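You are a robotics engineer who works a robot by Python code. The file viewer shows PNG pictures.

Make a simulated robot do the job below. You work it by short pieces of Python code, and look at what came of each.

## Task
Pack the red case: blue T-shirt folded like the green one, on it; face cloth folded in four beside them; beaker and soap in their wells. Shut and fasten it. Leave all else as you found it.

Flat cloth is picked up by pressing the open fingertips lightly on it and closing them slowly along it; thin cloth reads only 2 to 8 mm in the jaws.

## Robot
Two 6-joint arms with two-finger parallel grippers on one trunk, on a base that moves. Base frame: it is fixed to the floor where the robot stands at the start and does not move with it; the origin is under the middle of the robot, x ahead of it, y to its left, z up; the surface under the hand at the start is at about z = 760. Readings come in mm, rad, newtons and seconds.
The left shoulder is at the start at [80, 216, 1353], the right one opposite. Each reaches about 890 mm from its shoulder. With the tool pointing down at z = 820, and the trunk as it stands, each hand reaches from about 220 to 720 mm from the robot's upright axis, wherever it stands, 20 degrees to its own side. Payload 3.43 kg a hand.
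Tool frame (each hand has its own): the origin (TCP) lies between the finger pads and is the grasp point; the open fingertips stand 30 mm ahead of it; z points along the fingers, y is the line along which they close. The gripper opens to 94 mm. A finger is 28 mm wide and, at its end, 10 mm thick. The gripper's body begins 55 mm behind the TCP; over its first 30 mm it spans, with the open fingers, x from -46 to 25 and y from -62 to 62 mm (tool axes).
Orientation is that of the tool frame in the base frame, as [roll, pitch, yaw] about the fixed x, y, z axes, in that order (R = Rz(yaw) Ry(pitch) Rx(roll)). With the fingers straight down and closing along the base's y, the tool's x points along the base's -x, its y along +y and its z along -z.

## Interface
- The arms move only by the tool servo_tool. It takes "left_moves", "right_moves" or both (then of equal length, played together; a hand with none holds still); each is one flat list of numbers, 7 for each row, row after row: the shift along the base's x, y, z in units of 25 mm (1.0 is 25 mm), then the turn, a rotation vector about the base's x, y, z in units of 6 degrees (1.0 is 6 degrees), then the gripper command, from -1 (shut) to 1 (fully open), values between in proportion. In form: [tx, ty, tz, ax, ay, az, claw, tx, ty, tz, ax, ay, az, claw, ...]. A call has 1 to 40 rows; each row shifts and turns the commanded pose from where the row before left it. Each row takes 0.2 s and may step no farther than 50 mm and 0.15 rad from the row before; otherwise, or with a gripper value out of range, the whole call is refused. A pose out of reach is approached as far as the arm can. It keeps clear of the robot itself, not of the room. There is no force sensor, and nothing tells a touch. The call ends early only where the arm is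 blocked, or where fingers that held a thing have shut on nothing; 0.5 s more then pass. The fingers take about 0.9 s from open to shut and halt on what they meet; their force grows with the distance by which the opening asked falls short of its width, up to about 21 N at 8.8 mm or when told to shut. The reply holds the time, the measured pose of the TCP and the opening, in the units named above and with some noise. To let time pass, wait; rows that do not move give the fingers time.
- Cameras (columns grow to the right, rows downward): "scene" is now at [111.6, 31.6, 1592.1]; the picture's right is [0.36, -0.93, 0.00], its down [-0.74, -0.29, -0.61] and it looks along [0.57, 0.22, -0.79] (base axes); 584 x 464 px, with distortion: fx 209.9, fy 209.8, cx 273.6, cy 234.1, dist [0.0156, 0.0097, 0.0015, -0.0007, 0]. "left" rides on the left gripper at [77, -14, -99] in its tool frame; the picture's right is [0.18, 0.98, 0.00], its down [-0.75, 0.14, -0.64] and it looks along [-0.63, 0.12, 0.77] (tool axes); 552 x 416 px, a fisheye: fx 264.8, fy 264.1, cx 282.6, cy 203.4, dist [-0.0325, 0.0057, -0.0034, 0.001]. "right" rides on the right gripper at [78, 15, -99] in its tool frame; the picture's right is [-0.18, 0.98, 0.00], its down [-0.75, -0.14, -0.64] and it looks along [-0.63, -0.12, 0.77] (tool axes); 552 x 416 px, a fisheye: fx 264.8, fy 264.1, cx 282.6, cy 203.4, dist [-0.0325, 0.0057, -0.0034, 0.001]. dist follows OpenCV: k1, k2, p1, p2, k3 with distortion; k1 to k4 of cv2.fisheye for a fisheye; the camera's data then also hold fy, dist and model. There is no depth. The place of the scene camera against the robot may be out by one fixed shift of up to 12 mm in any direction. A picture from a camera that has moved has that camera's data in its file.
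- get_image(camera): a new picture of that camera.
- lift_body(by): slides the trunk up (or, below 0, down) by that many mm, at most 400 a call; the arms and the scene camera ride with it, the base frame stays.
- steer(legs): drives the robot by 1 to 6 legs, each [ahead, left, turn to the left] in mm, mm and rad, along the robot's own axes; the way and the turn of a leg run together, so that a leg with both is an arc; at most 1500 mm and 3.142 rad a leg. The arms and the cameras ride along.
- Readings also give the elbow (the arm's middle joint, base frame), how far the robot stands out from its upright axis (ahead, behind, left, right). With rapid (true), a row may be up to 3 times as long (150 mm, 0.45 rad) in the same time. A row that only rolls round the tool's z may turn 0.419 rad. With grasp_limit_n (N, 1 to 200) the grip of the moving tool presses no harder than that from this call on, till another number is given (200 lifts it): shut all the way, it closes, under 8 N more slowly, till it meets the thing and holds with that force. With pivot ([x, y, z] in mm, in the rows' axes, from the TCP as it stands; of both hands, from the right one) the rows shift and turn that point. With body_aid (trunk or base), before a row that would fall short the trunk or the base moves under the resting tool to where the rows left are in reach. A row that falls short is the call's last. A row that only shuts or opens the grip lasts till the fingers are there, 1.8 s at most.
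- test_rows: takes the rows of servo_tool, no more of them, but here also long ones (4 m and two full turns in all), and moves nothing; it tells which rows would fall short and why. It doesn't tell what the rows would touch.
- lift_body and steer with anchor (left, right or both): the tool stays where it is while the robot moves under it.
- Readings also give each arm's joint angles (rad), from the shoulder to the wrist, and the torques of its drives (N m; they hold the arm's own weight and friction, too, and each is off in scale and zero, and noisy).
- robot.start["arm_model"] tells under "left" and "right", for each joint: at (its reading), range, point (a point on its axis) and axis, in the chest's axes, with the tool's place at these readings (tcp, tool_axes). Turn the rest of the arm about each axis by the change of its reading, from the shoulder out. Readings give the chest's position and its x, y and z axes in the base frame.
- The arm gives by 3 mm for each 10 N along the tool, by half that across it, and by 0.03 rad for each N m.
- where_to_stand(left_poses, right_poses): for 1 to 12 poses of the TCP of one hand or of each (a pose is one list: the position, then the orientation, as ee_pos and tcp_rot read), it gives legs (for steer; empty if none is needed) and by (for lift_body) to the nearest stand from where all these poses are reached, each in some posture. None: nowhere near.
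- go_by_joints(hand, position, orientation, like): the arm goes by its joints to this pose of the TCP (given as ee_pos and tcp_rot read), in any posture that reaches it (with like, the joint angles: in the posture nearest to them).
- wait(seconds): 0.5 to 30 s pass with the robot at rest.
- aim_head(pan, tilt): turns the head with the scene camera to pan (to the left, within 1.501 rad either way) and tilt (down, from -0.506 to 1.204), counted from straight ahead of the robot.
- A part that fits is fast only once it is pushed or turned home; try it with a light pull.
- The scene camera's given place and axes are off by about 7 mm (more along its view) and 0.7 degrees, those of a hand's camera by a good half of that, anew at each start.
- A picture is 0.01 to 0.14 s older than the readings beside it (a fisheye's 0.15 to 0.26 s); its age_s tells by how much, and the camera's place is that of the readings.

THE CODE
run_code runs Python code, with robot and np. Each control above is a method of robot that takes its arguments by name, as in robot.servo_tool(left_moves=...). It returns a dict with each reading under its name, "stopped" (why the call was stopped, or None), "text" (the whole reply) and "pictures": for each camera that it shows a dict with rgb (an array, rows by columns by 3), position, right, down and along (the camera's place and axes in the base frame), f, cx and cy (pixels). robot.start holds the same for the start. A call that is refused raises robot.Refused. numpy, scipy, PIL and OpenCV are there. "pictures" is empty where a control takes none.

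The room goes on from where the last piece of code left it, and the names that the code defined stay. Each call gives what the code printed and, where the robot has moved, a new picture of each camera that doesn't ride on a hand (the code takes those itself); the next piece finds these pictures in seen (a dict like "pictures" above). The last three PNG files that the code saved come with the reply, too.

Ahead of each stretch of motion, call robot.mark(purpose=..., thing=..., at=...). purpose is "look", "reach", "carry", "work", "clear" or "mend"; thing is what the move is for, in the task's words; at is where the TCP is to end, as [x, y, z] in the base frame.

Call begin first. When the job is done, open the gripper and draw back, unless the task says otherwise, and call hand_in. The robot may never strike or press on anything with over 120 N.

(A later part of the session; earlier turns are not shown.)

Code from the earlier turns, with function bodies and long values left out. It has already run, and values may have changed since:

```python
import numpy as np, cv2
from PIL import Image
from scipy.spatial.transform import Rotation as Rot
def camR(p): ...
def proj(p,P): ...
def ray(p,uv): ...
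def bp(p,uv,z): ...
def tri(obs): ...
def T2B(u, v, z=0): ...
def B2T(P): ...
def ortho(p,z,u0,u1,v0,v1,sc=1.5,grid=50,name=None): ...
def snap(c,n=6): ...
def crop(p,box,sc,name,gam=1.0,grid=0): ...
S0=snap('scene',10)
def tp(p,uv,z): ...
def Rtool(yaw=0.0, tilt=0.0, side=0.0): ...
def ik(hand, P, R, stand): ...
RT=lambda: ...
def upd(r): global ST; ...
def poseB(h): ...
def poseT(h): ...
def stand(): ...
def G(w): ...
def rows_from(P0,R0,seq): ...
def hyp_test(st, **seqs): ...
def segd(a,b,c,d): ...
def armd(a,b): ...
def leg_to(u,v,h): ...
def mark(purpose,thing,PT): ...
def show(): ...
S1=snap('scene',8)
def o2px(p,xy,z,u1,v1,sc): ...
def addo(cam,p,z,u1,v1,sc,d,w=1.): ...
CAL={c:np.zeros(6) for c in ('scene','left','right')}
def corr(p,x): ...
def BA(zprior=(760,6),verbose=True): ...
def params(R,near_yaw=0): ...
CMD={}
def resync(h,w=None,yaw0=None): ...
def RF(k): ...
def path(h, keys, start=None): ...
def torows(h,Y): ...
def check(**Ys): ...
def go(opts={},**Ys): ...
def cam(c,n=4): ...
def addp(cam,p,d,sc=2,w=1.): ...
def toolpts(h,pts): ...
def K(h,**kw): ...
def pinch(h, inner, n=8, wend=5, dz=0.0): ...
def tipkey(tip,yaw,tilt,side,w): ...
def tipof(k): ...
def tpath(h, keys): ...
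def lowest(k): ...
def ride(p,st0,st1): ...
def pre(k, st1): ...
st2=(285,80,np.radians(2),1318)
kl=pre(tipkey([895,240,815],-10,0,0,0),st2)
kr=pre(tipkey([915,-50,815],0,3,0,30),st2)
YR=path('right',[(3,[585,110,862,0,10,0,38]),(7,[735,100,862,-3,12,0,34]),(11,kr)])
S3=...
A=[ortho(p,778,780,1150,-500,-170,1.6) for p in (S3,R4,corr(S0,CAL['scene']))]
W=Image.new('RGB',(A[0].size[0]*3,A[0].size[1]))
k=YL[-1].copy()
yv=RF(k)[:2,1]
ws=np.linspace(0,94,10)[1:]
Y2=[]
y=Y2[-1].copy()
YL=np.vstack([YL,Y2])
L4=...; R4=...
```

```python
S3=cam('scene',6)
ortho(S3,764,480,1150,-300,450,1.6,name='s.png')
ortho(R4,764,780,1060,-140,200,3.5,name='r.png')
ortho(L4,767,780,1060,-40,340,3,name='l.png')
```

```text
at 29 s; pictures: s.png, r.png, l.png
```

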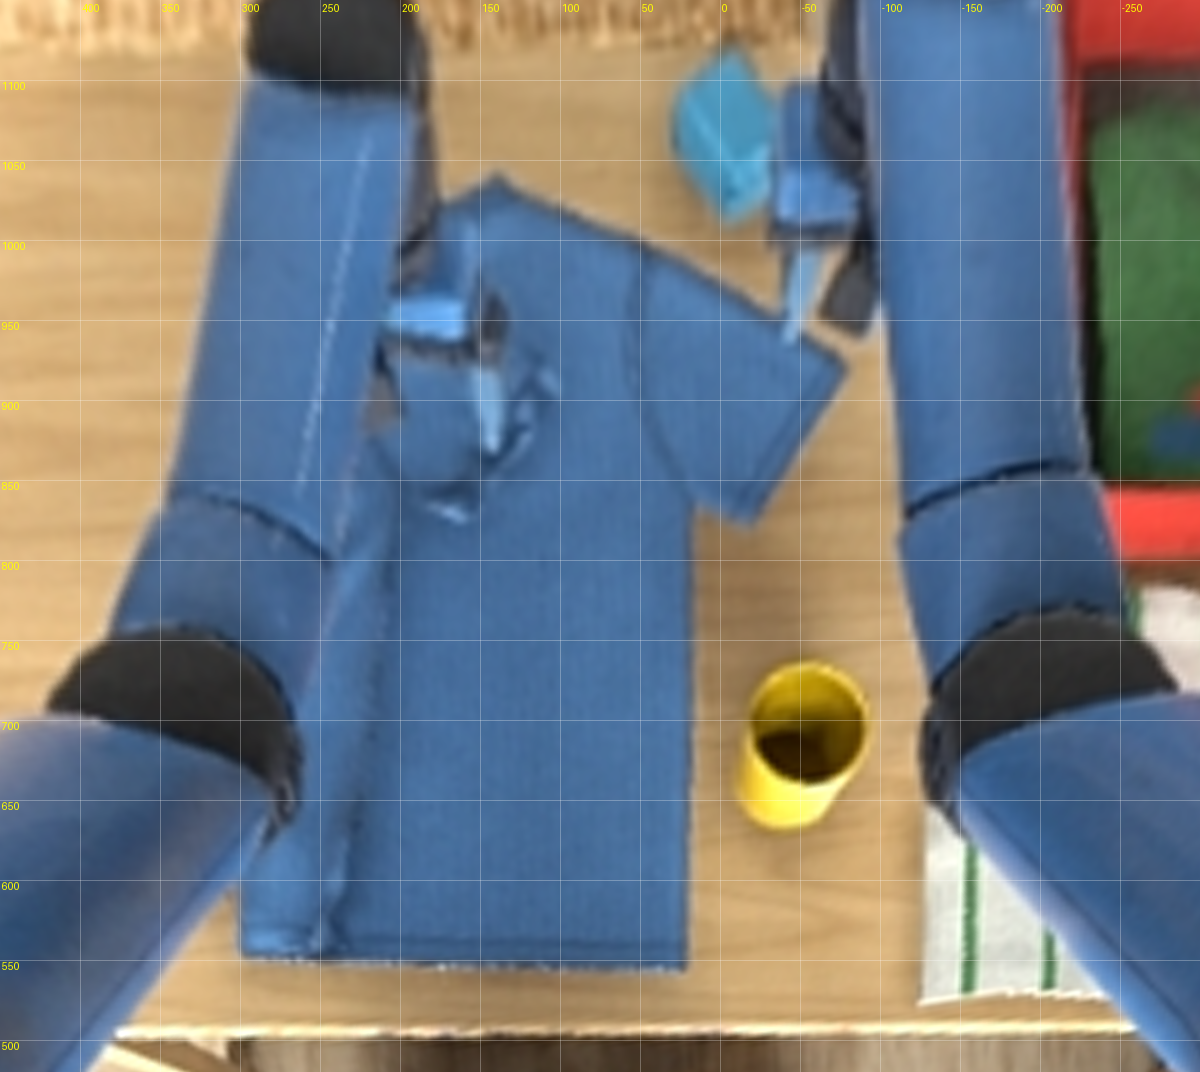

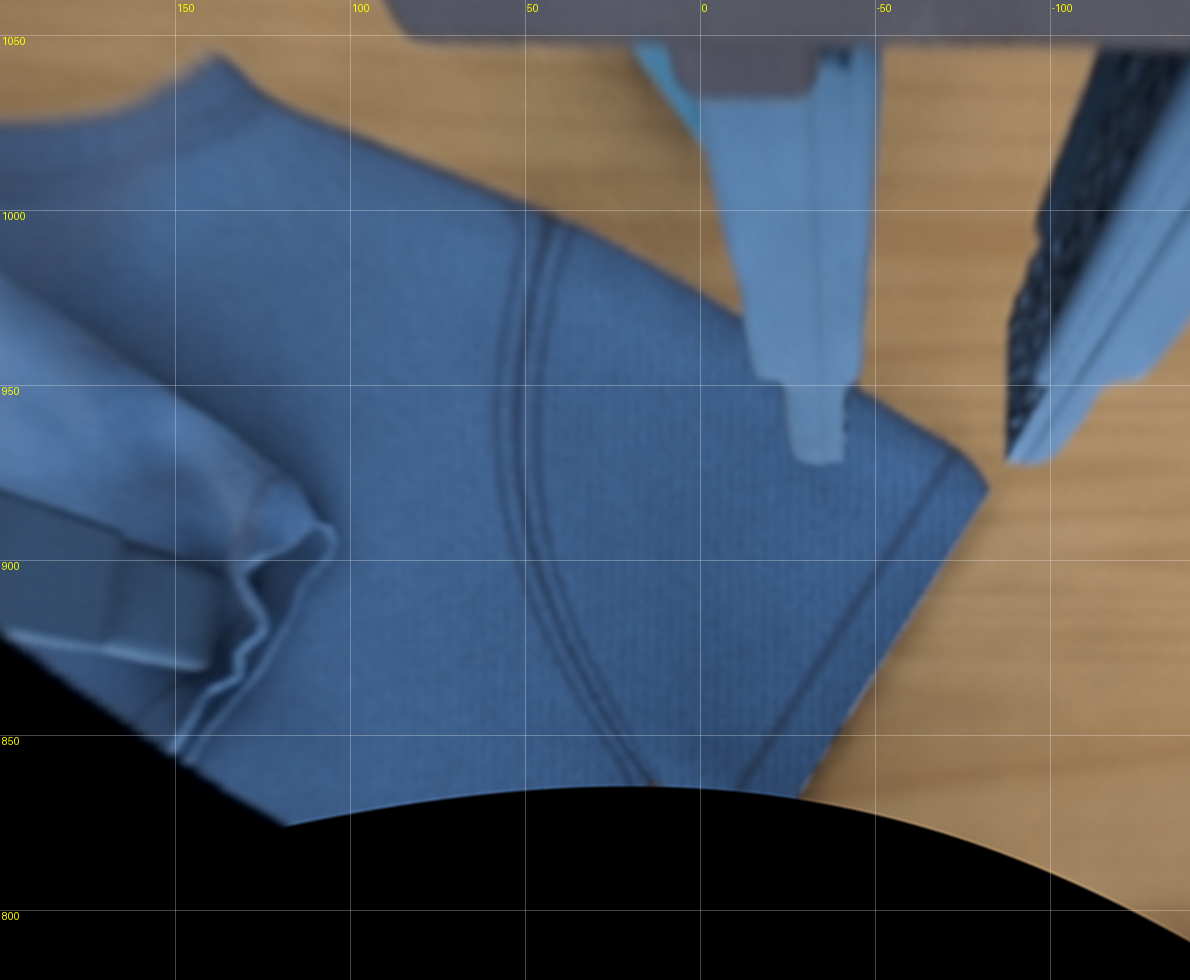

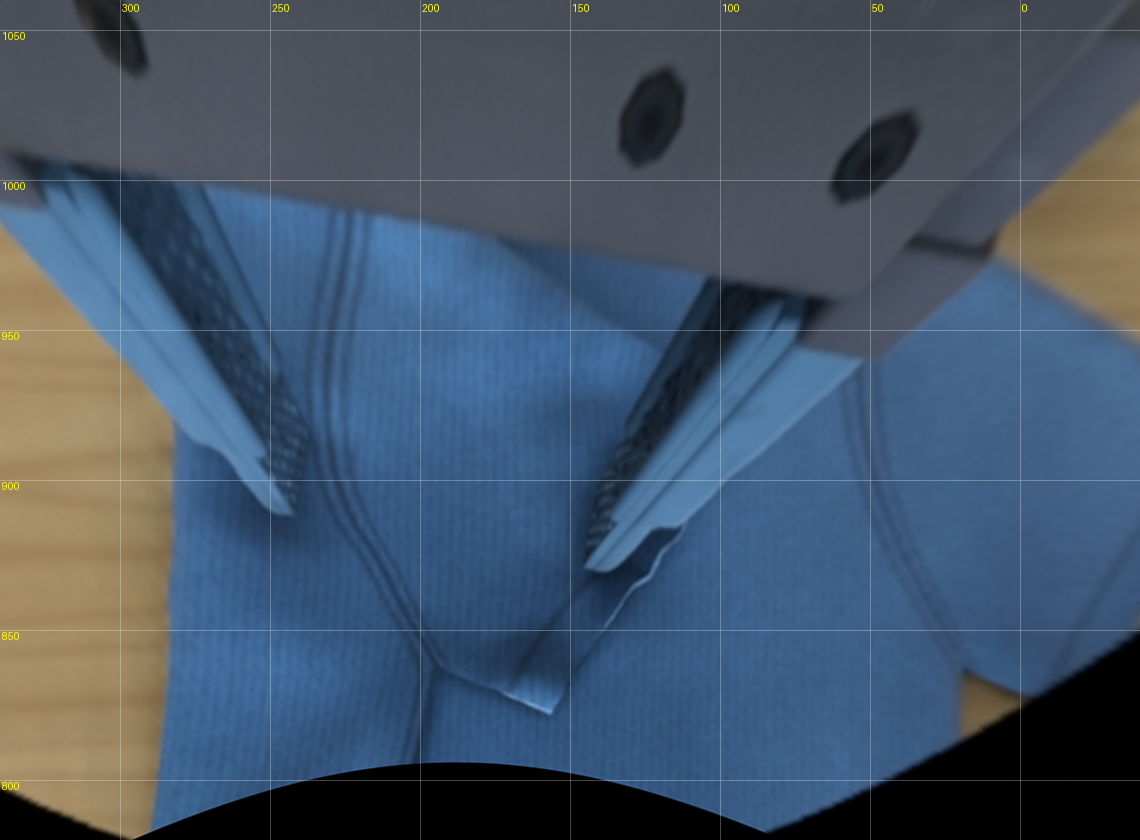

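```python
mark('reach','blue T-shirt',[916,-58,791])
YL=tpath('left',[(2,[885,190,795,-10,0,0,80]),(7,[690,125,812,-5,0,0,45]),(11,[571,44,800,-1,0,0,28]),(13,[569,41,772,-1,0,0,28]),(16,[569,41,760.5,-1,0,0,28])])
k=tipof(CMD['right'])
YR=tpath('right',[(8,[*k,0,3,0,31]),(13,[916,-58,772,0,3,0,28]),(16,[916,-58,761,0,3,0,28])])
if check(left=YL,right=YR):
    go(left=YL,right=YR)
    L4=cam('left',2);R4=cam('right',2)
    crop(L4,(100,0,450,280),3,'l.png');crop(R4,(100,0,450,280),3,'r.png')
```

```text
left n 16 bad [] Dmax 621 step 52.2 rot 0.023 q6 -1.971
right n 16 bad [] Dmax 627 step 11.6 rot 0.001 q6 -1.708
every row is in reach
Traceback (most recent call last):
  File "code26", line 7, in <module>
    go(left=YL,right=YR)
    ~~^^^^^^^^^^^^^^^^^^
  File "code11", line 30, in go
    r=robot.servo_tool(**{h+'_moves':torows(h,Y) for h,Y in Ys.items()},**opts); upd(r)
Refused: row 5 steps farther than a row can; nothing moved
at 29 s; pictures: scene
```

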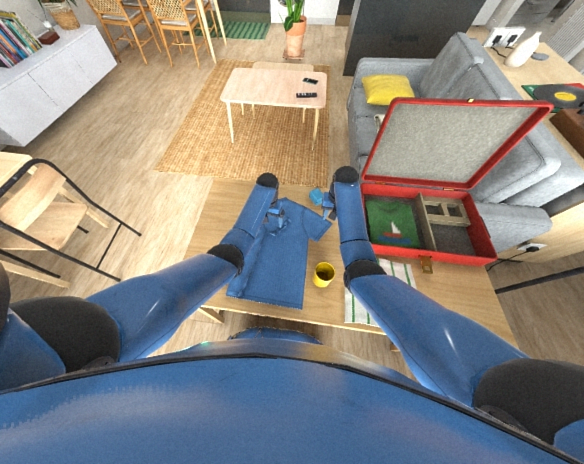

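```python
_check=check
def check(**Ys):
    ok=_check(**Ys)
    for h,Y in Ys.items():
        r=np.array(torows(h,Y)).reshape(-1,7)
        if 25*np.linalg.norm(r[:,:3],axis=1).max()>49.9 or np.radians(6)*np.linalg.norm(r[:,3:6],axis=1).max()>0.1495: print('ROW TOO LONG',h); ok=False
    return ok
YL=tpath('left',[(2,[885,190,795,-10,0,0,80]),(8,[690,125,812,-5,0,0,45]),(12,[571,44,800,-1,0,0,28]),(14,[569,41,772,-1,0,0,28]),(17,[569,41,760.5,-1,0,0,28])])
YR=tpath('right',[(9,[*k,0,3,0,31]),(14,[916,-58,772,0,3,0,28]),(17,[916,-58,761,0,3,0,28])])
if check(left=YL,right=YR):
    go(left=YL,right=YR)
    L4=cam('left',2);R4=cam('right',2)
    crop(L4,(100,0,450,280),3,'l.png');crop(R4,(100,0,450,280),3,'r.png')
```

```text
left n 17 bad [] Dmax 621 step 46.5 rot 0.023 q6 -1.97
right n 17 bad [] Dmax 627 step 11.6 rot 0.001 q6 -1.708
every row is in reach
left at [568.8  43.  792.3] err [-0.2  2.   1.8] ang [-0.9 -0.1 -0.1] gap 27.8 tq [-1.04, 6.23, -0.17, 5.86, 0.12, -0.06, -0.05]
right at [914.1 -58.1 792.9] err [-0.4 -0.1  1.9] ang [-0.2  3.   0. ] gap 28.3 tq [0.14, 17.68, 0.17, 5.91, -0.02, -0.05, -0.02]
at 33 s; pictures: scene, l.png, r.png
```

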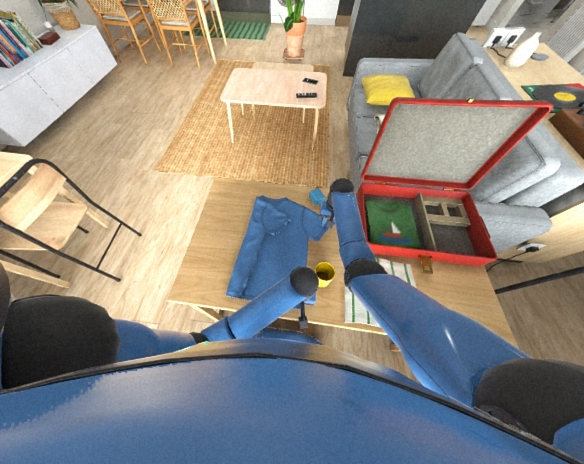

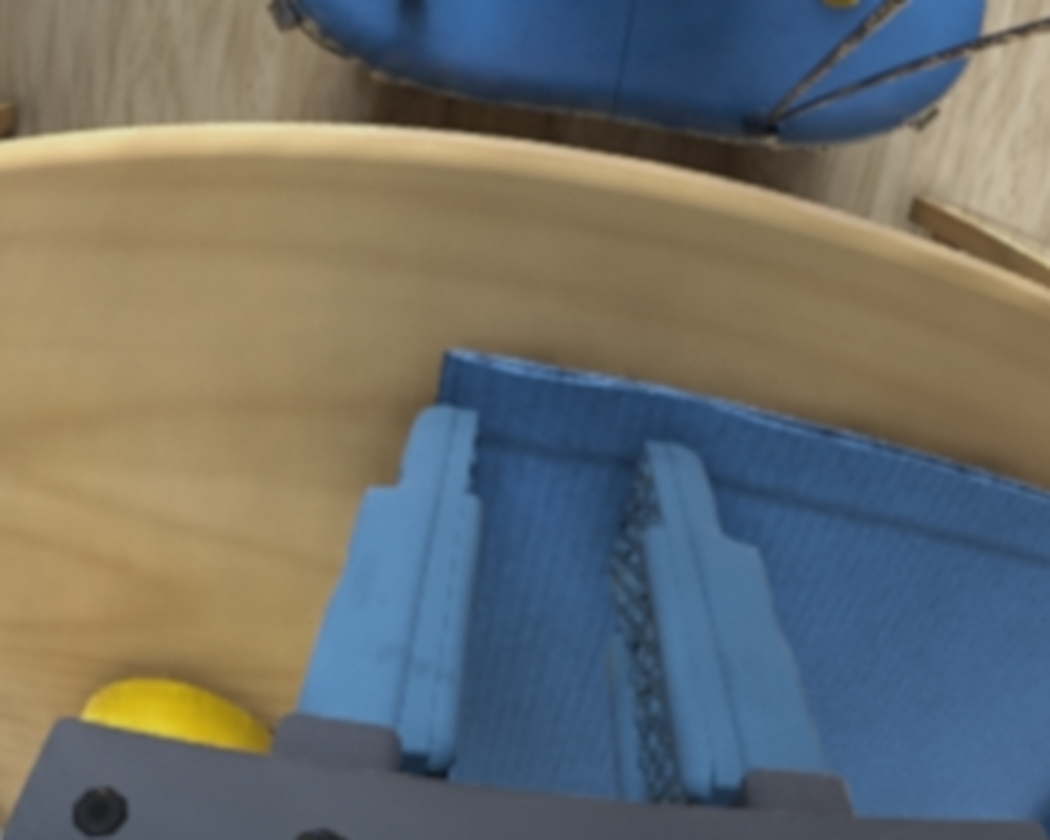

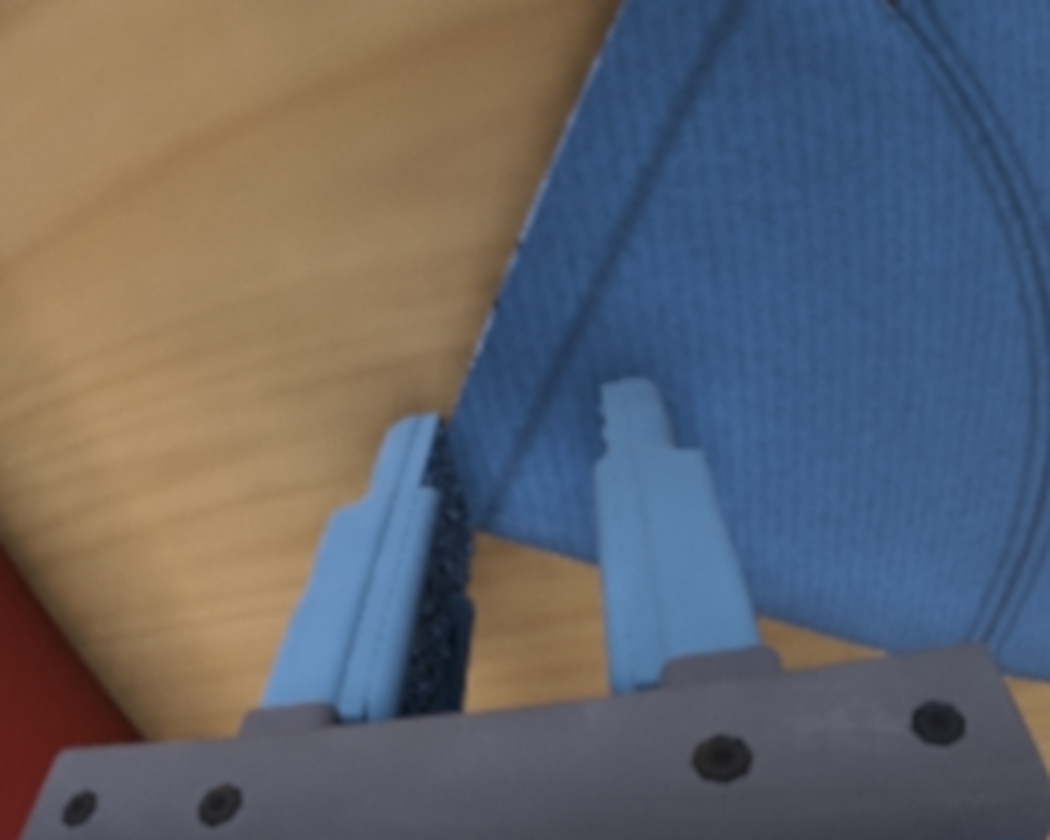

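```python
def pinch(h,inner,n=6,wend=5,dz=0.,frac=1.):
    k=CMD[h].copy(); w0=k[6]; ws=list(np.linspace(w0,13,n-1)[1:])+[0,0]; Y=[]
    prev=[w0]+ws
    for i,w in enumerate(ws):
        y=k.copy(); y[6]=w; wa=0.35*max(prev[i],wend)+0.65*max(w,wend)
        y[:2]+=frac*np.array(inner)*(w0-wa)/2; y[2]+=dz*(i+1)/len(ws); Y.append(y)
    return np.array(Y)
mark('work','blue T-shirt',[916,-46,791])
go(left=pinch('left',(0,1)),right=pinch('right',(0,1)))
L4=cam('left',2);R4=cam('right',2);S3=cam('scene',4)
crop(L4,(100,0,450,280),3,'l.png');crop(R4,(100,0,450,280),3,'r.png');ortho(S3,765,480,1150,-200,450,1.6,name='s.png')
```

```text
left at [568.6  53.1 792.3] err [-0.4  0.6  1.8] ang [-1.   0.1 -0.2] gap 5.3 tq [-0.28, 4.13, -0.15, 6.14, -0.12, -0.46, -0.07]
right at [914.5 -47.4 792.8] err [ 0.1 -0.9  1.8] ang [-0.   3.2 -0.1] gap 2.1 tq [-0.55, 16.88, -0.35, 5.89, 0.25, 0.04, -0.15]
at 35 s; pictures: scene, l.png, r.png, s.png
```

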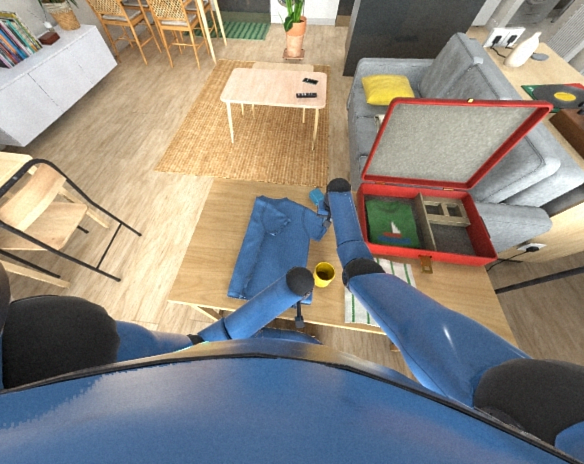

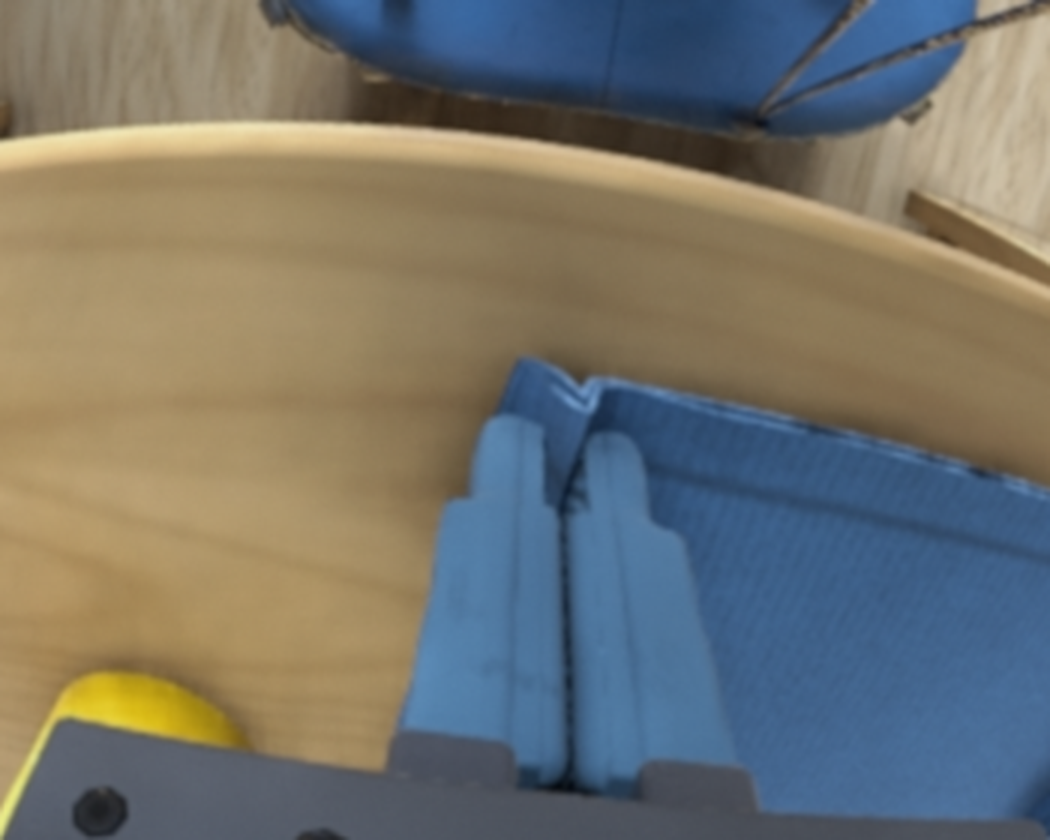

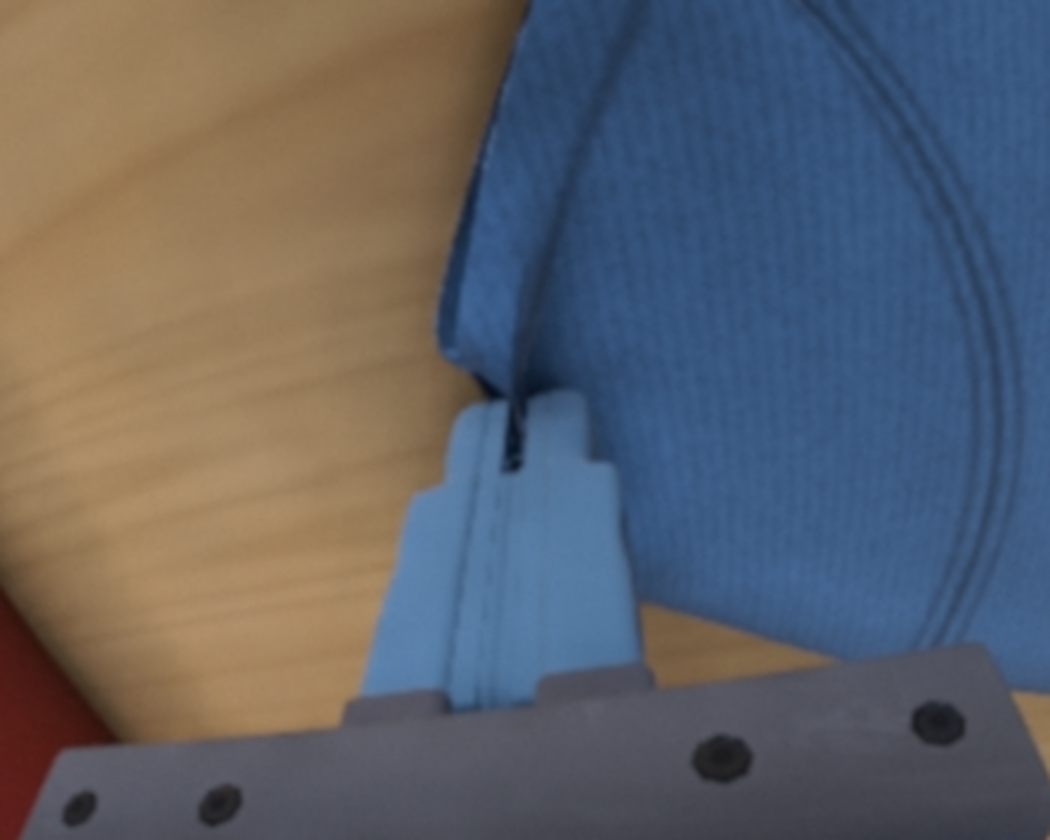

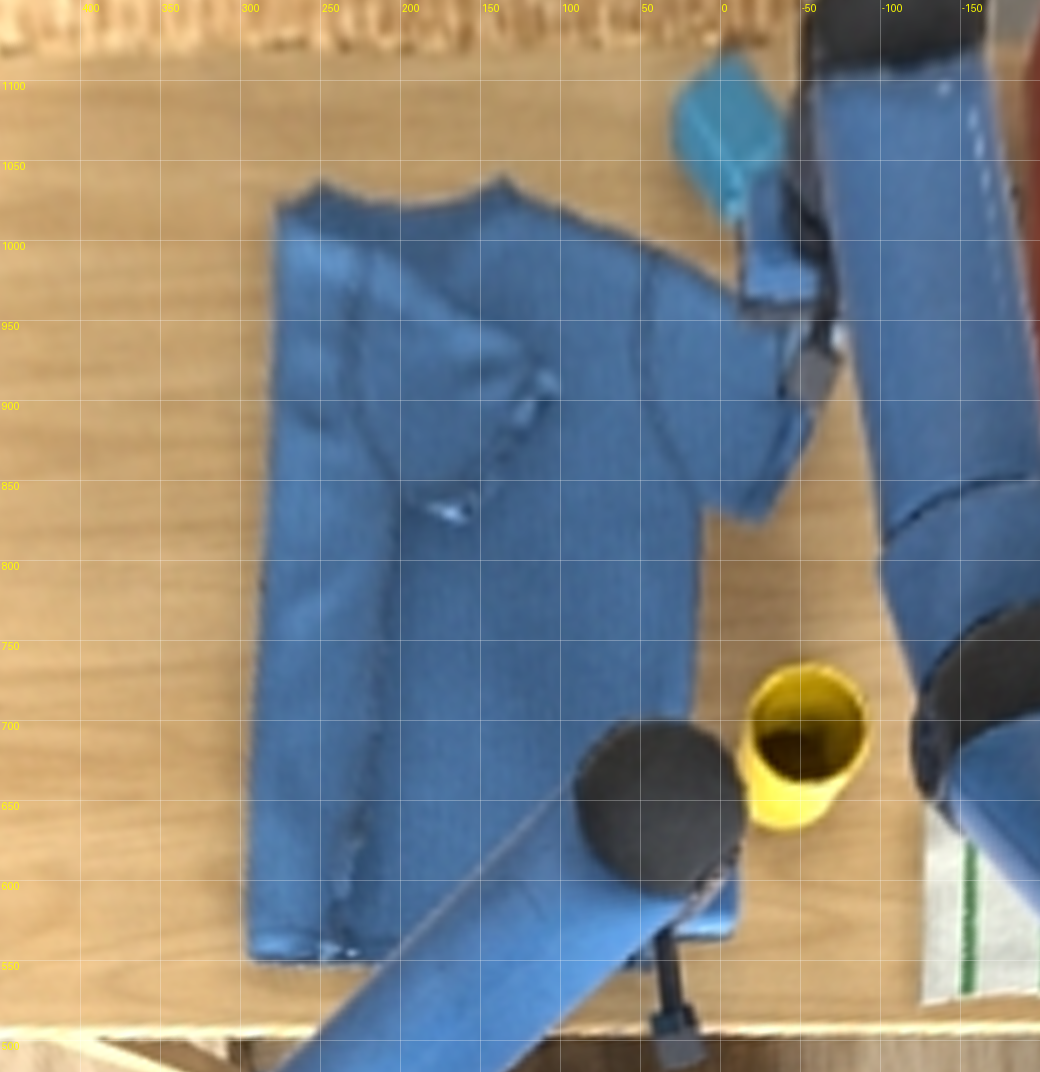

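```python
n=16; s=np.arange(1,n+1)/n; e=0.5*s+0.5*(3*s*s-2*s**3); th=np.pi*e
tl=tipof(CMD['left']); tr=tipof(CMD['right']); print(tl,tr)
c=lambda a:(1-np.cos(a))/2
YR=np.array([tipkey([tr[0]+11*c(a),tr[1]+(225-tr[1])*c(a),tr[2]+21*x+100*np.sin(a)],0,3+17*x,0,0) for x,a in zip(e,th)])
YL=np.array([tipkey([tl[0]+4*c(a),tl[1]+(154.5-tl[1])*c(a),tl[2]+13*x+37*np.sin(a)],-1,0,-12*np.sin(a*0.85),0) for x,a in zip(e,th)])
if check(left=YL,right=YR):
    mark('work','blue T-shirt',YR[-1][:3])
    go(left=YL,right=YR)
    S3=cam('scene',4);L4=cam('left',2);R4=cam('right',2)
    ortho(S3,766,480,1150,-150,450,1.6,name='s.png');crop(L4,(0,0,552,416),2,'l.png');crop(R4,(0,0,552,416),2,'r.png')
```

```text
[569.   52.5 760.5] [916.  -46.5 761. ]
left n 16 bad [] Dmax 450 step 12.9 rot 0.032 q6 -1.817
right n 16 bad [] Dmax 675 step 33.2 rot 0.023 q6 -1.724
every row is in reach
left at [573.  159.7 803.3] err [-0.   2.3 -0.1] ang [-1.2 -0.2 -5.7] gap 5.3 tq [-0.86, 2.93, -0.34, 7.68, 0.17, -0.13, -0.04]
right at [916.5 224.8 810.3] err [-0.2 -0.2  0.1] ang [-0.  20.   0.3] gap 2.1 tq [0.49, 22.08, -0.33, 7.36, -0.22, 0.29, -0.18]
at 39 s; pictures: scene, s.png, l.png, r.png
```

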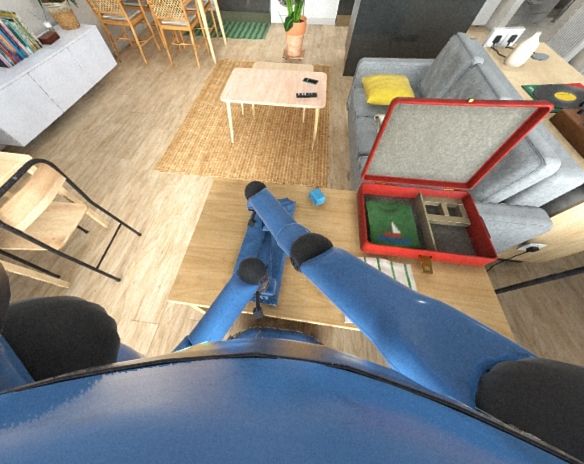

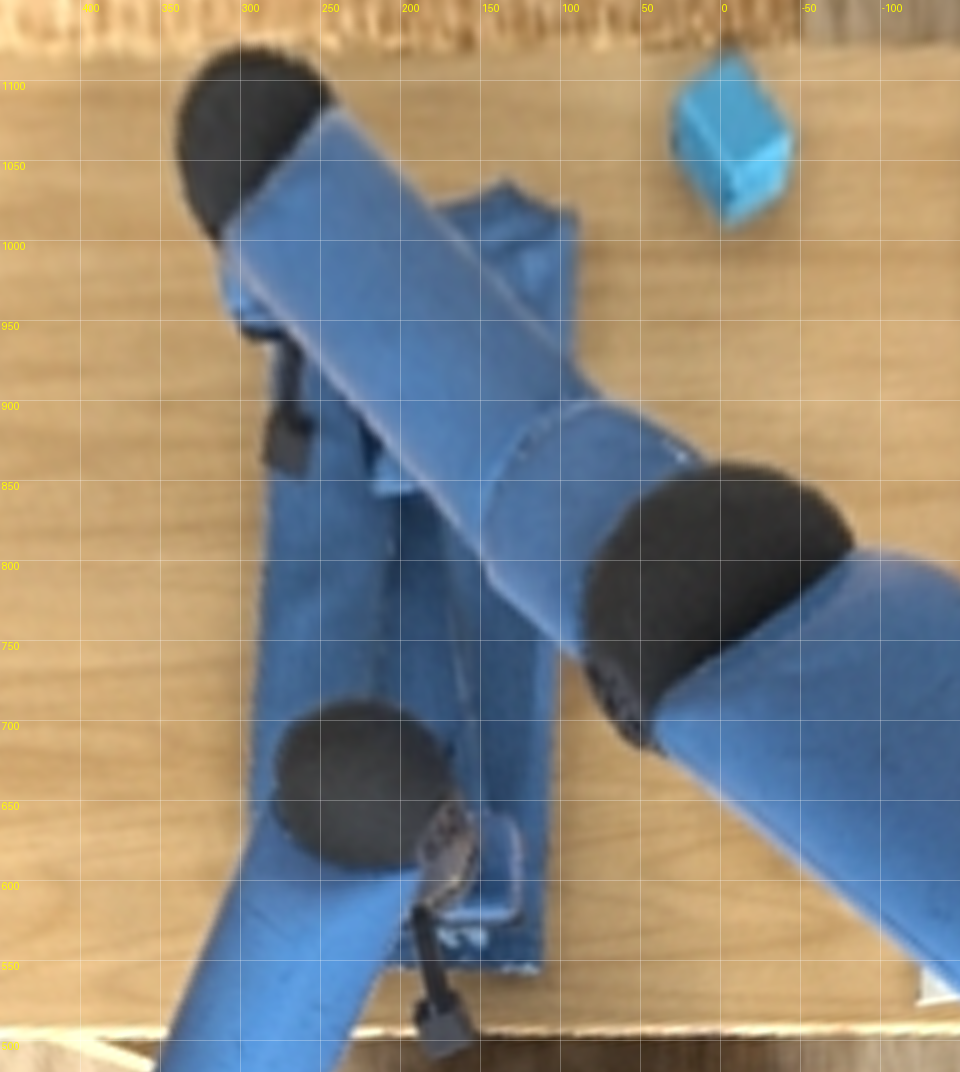

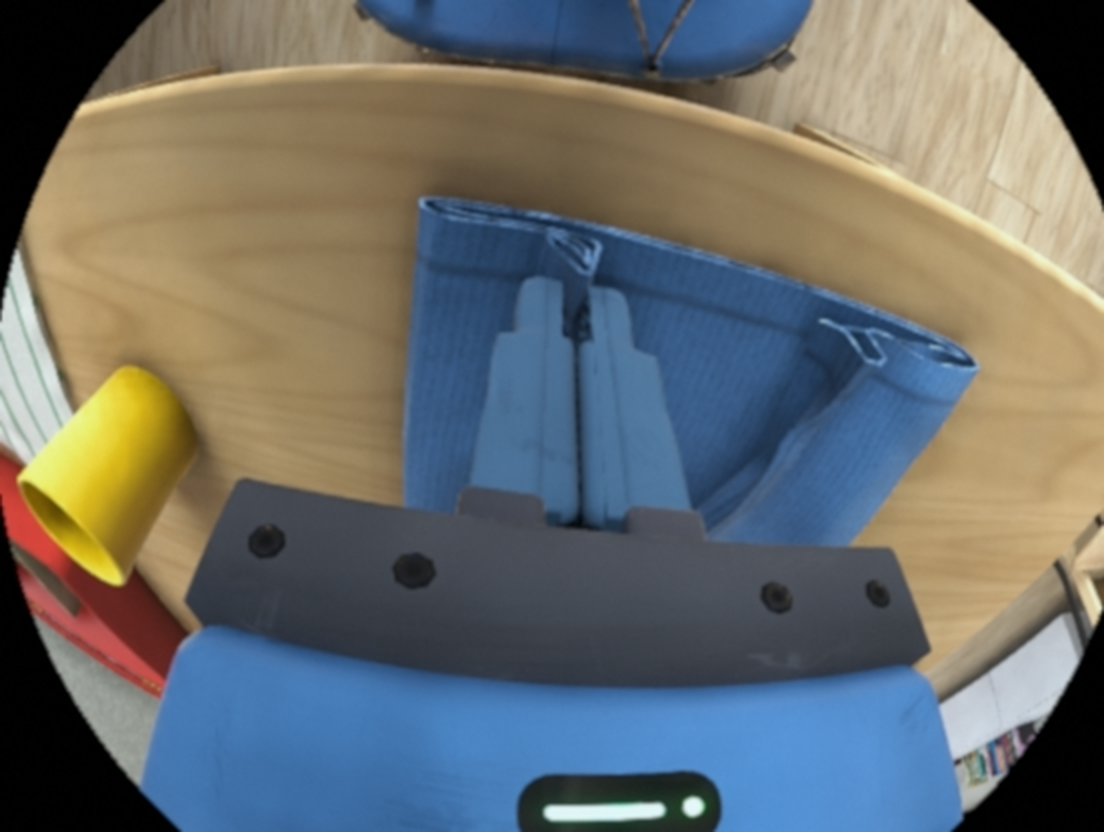

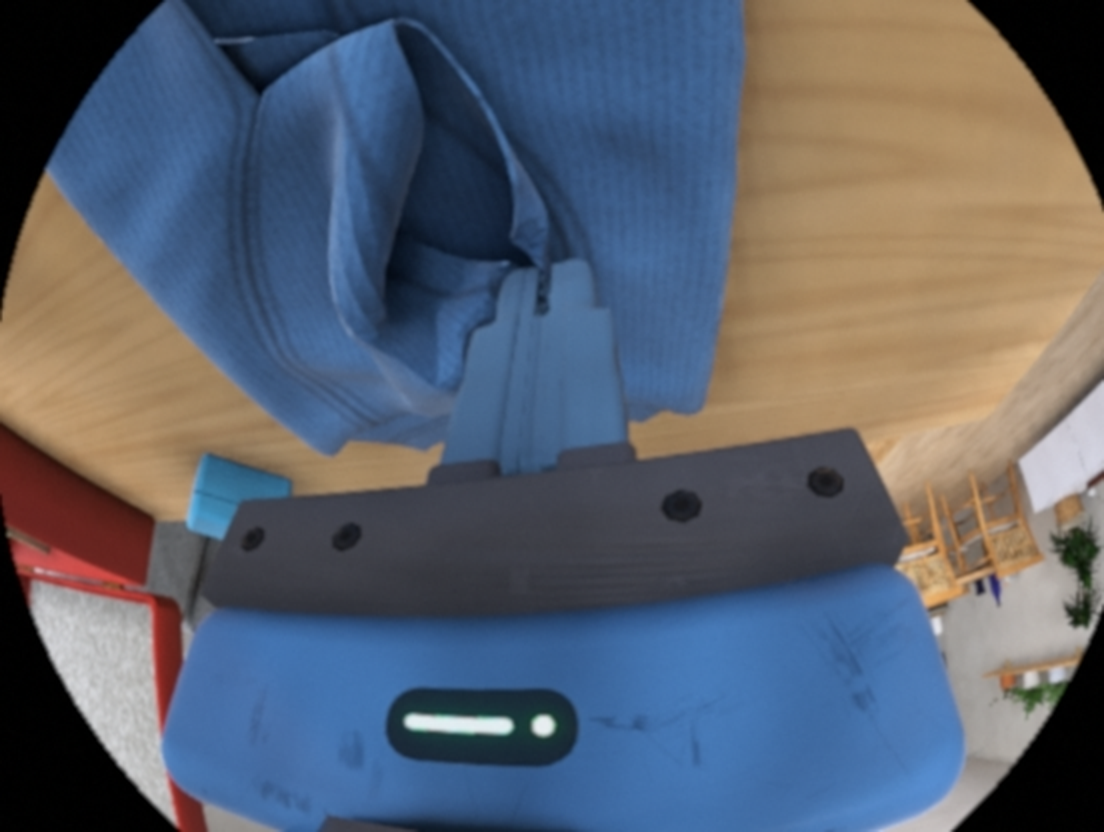

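```python
ortho(R4,773,780,1060,40,340,3.5,name='r.png')
ortho(L4,768,500,700,60,340,3.5,name='l.png')
```

```text
at 39 s; pictures: r.png, l.png
```

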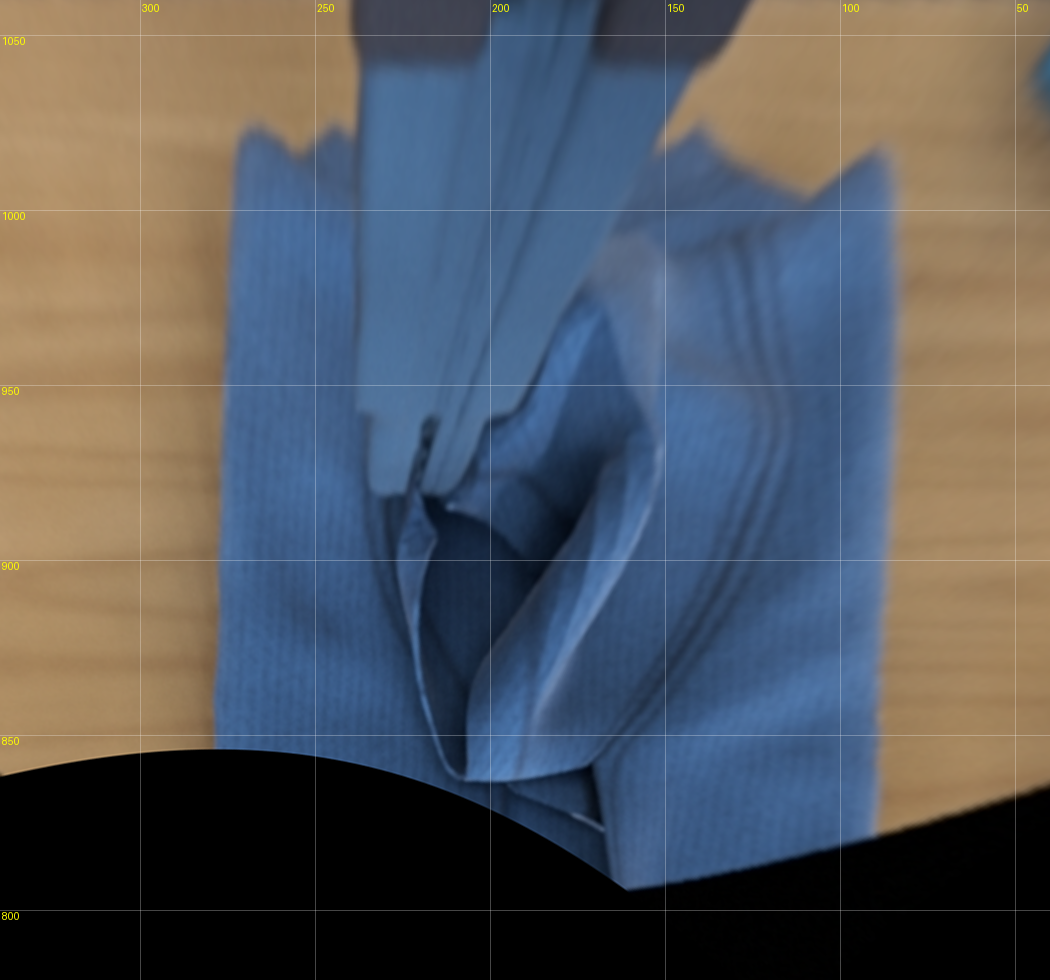

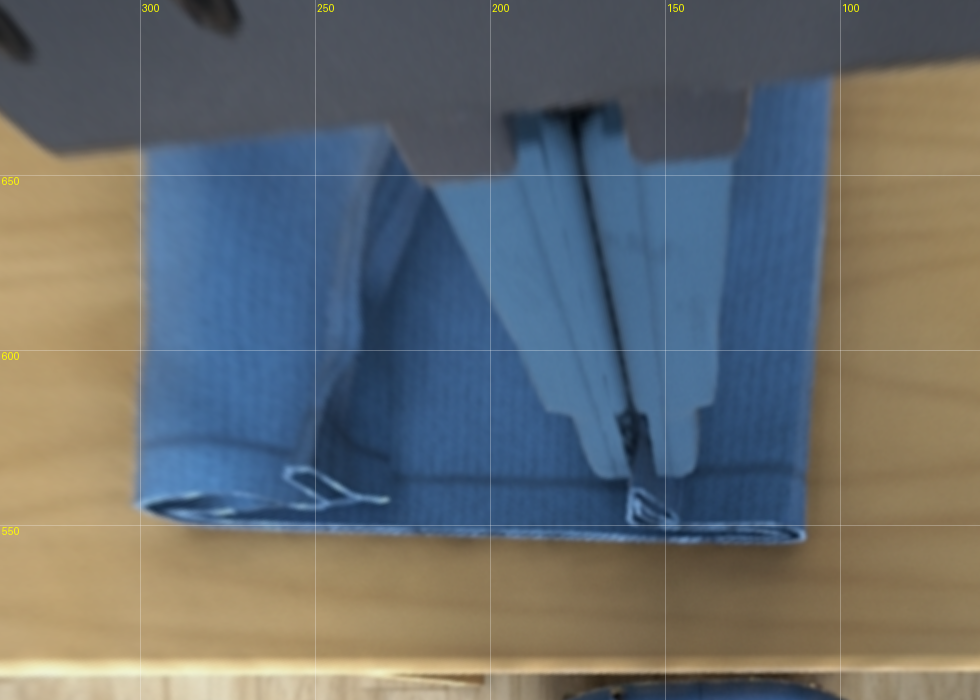

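```python
tl=tipof(CMD['left']); tr=tipof(CMD['right'])
YR=tpath('right',[(1,[*tr,0,20,0,14]),(3,[927,228,780,0,20,2,14]),(8,[924,268,780,0,25,10,14]),(10,[912,268,802,0,25,10,14]),(13,[885,205,825,0,16,3,14])])
YL=tpath('left',[(1,[*tl,-1,0,-5,14]),(3,[573,157,770.5,-1,0,0,14]),(8,[574,203,769,-1,0,0,14]),(10,[574,212,787,-1,0,0,14]),(13,[572,250,810,-1,0,0,30])])
print(np.round([lowest(y) for y in YL],1),np.round([lowest(y) for y in YR],1))
if check(left=YL,right=YR):
    mark('clear','blue T-shirt',YR[-1][:3])
    go(left=YL,right=YR)
    S3=cam('scene',4);L4=cam('left',2);R4=cam('right',2)
    ortho(S3,766,480,1150,-150,450,1.6,name='s.png');crop(L4,(0,0,552,416),2,'l.png');crop(R4,(0,0,552,416),2,'r.png')
```

```text
[772.  771.4 770.5 770.  769.6 769.3 769.1 769.  775.9 787.  796.4 805.3
 810. ] [777.2 776.  774.7 774.1 773.2 772.4 771.7 771.4 780.1 793.4 804.1 814.6
 820.3]
left n 13 bad [] Dmax 404 step 18.4 rot 0.047 q6 -1.939
right n 13 bad [] Dmax 675 step 30.2 rot 0.091 q6 -1.46
every row is in reach
left at [571.7 251.9 839.5] err [-0.3  1.9 -0.5] ang [-0.9 -0.2 -0. ] gap 30.4 tq [-1.09, 1.62, -0.1, 7.79, 0.0, -0.24, 0.02]
right at [876.4 204.2 854.7] err [-0.4  0.8  0.9] ang [-0.  16.   3.2] gap 14.0 tq [0.08, 20.36, 0.22, 6.95, -0.32, 0.18, -0.07]
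at 42 s; pictures: scene, s.png, l.png, r.png
```

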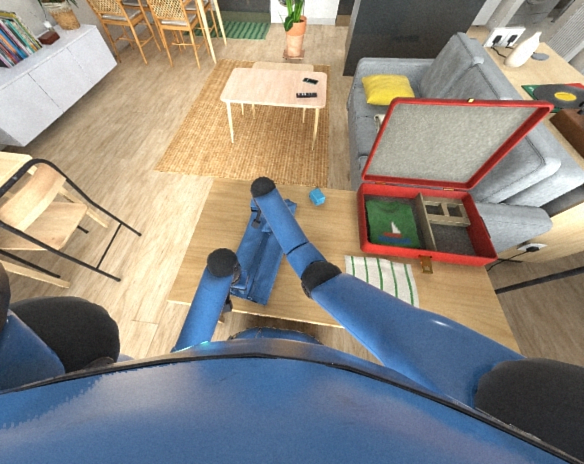

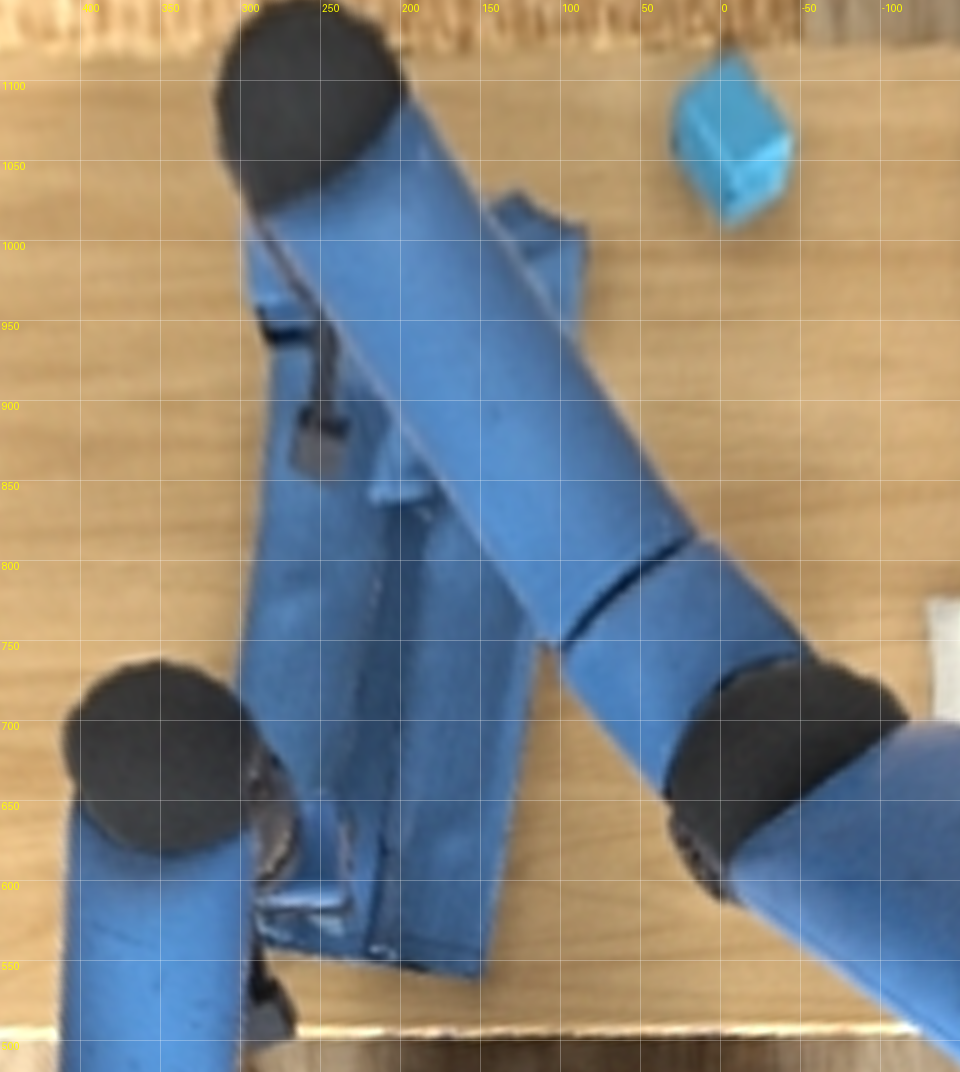

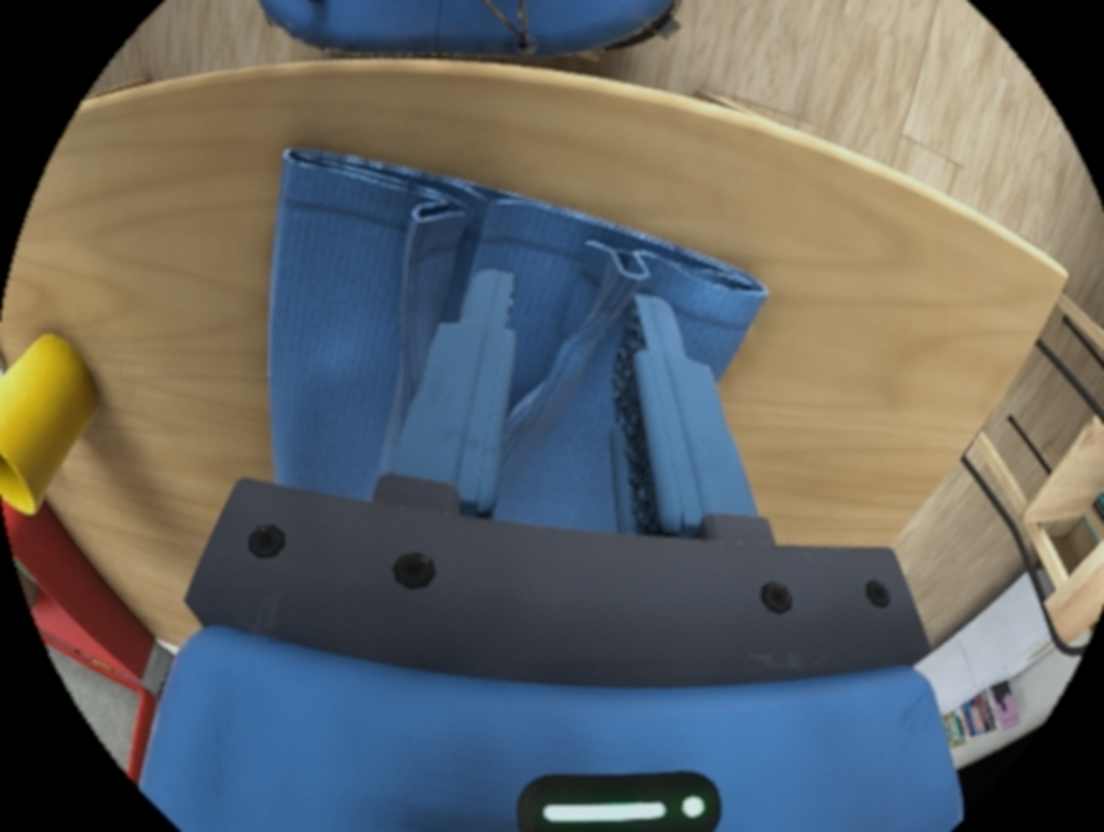

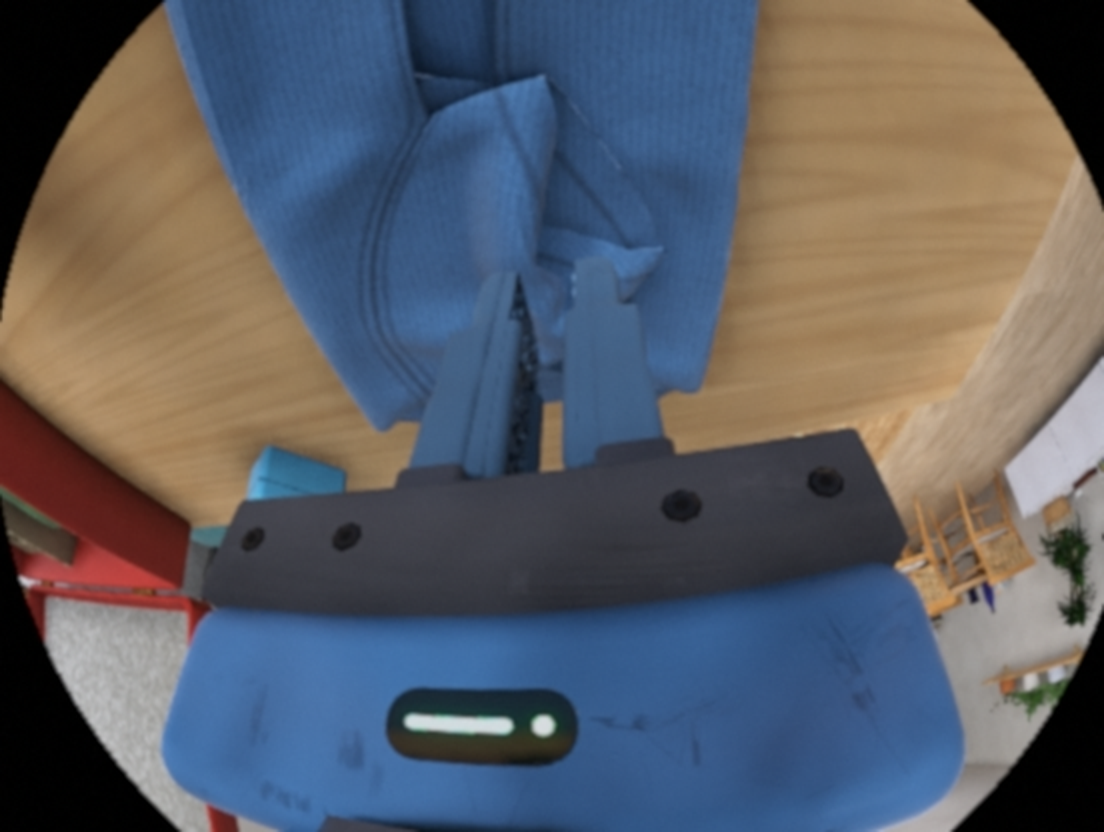

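```python
ortho(R4,769,780,1060,40,340,3.5,name='r.png')
ortho(L4,766,500,760,80,380,3.5,name='l.png')
```

```text
at 42 s; pictures: r.png, l.png
```

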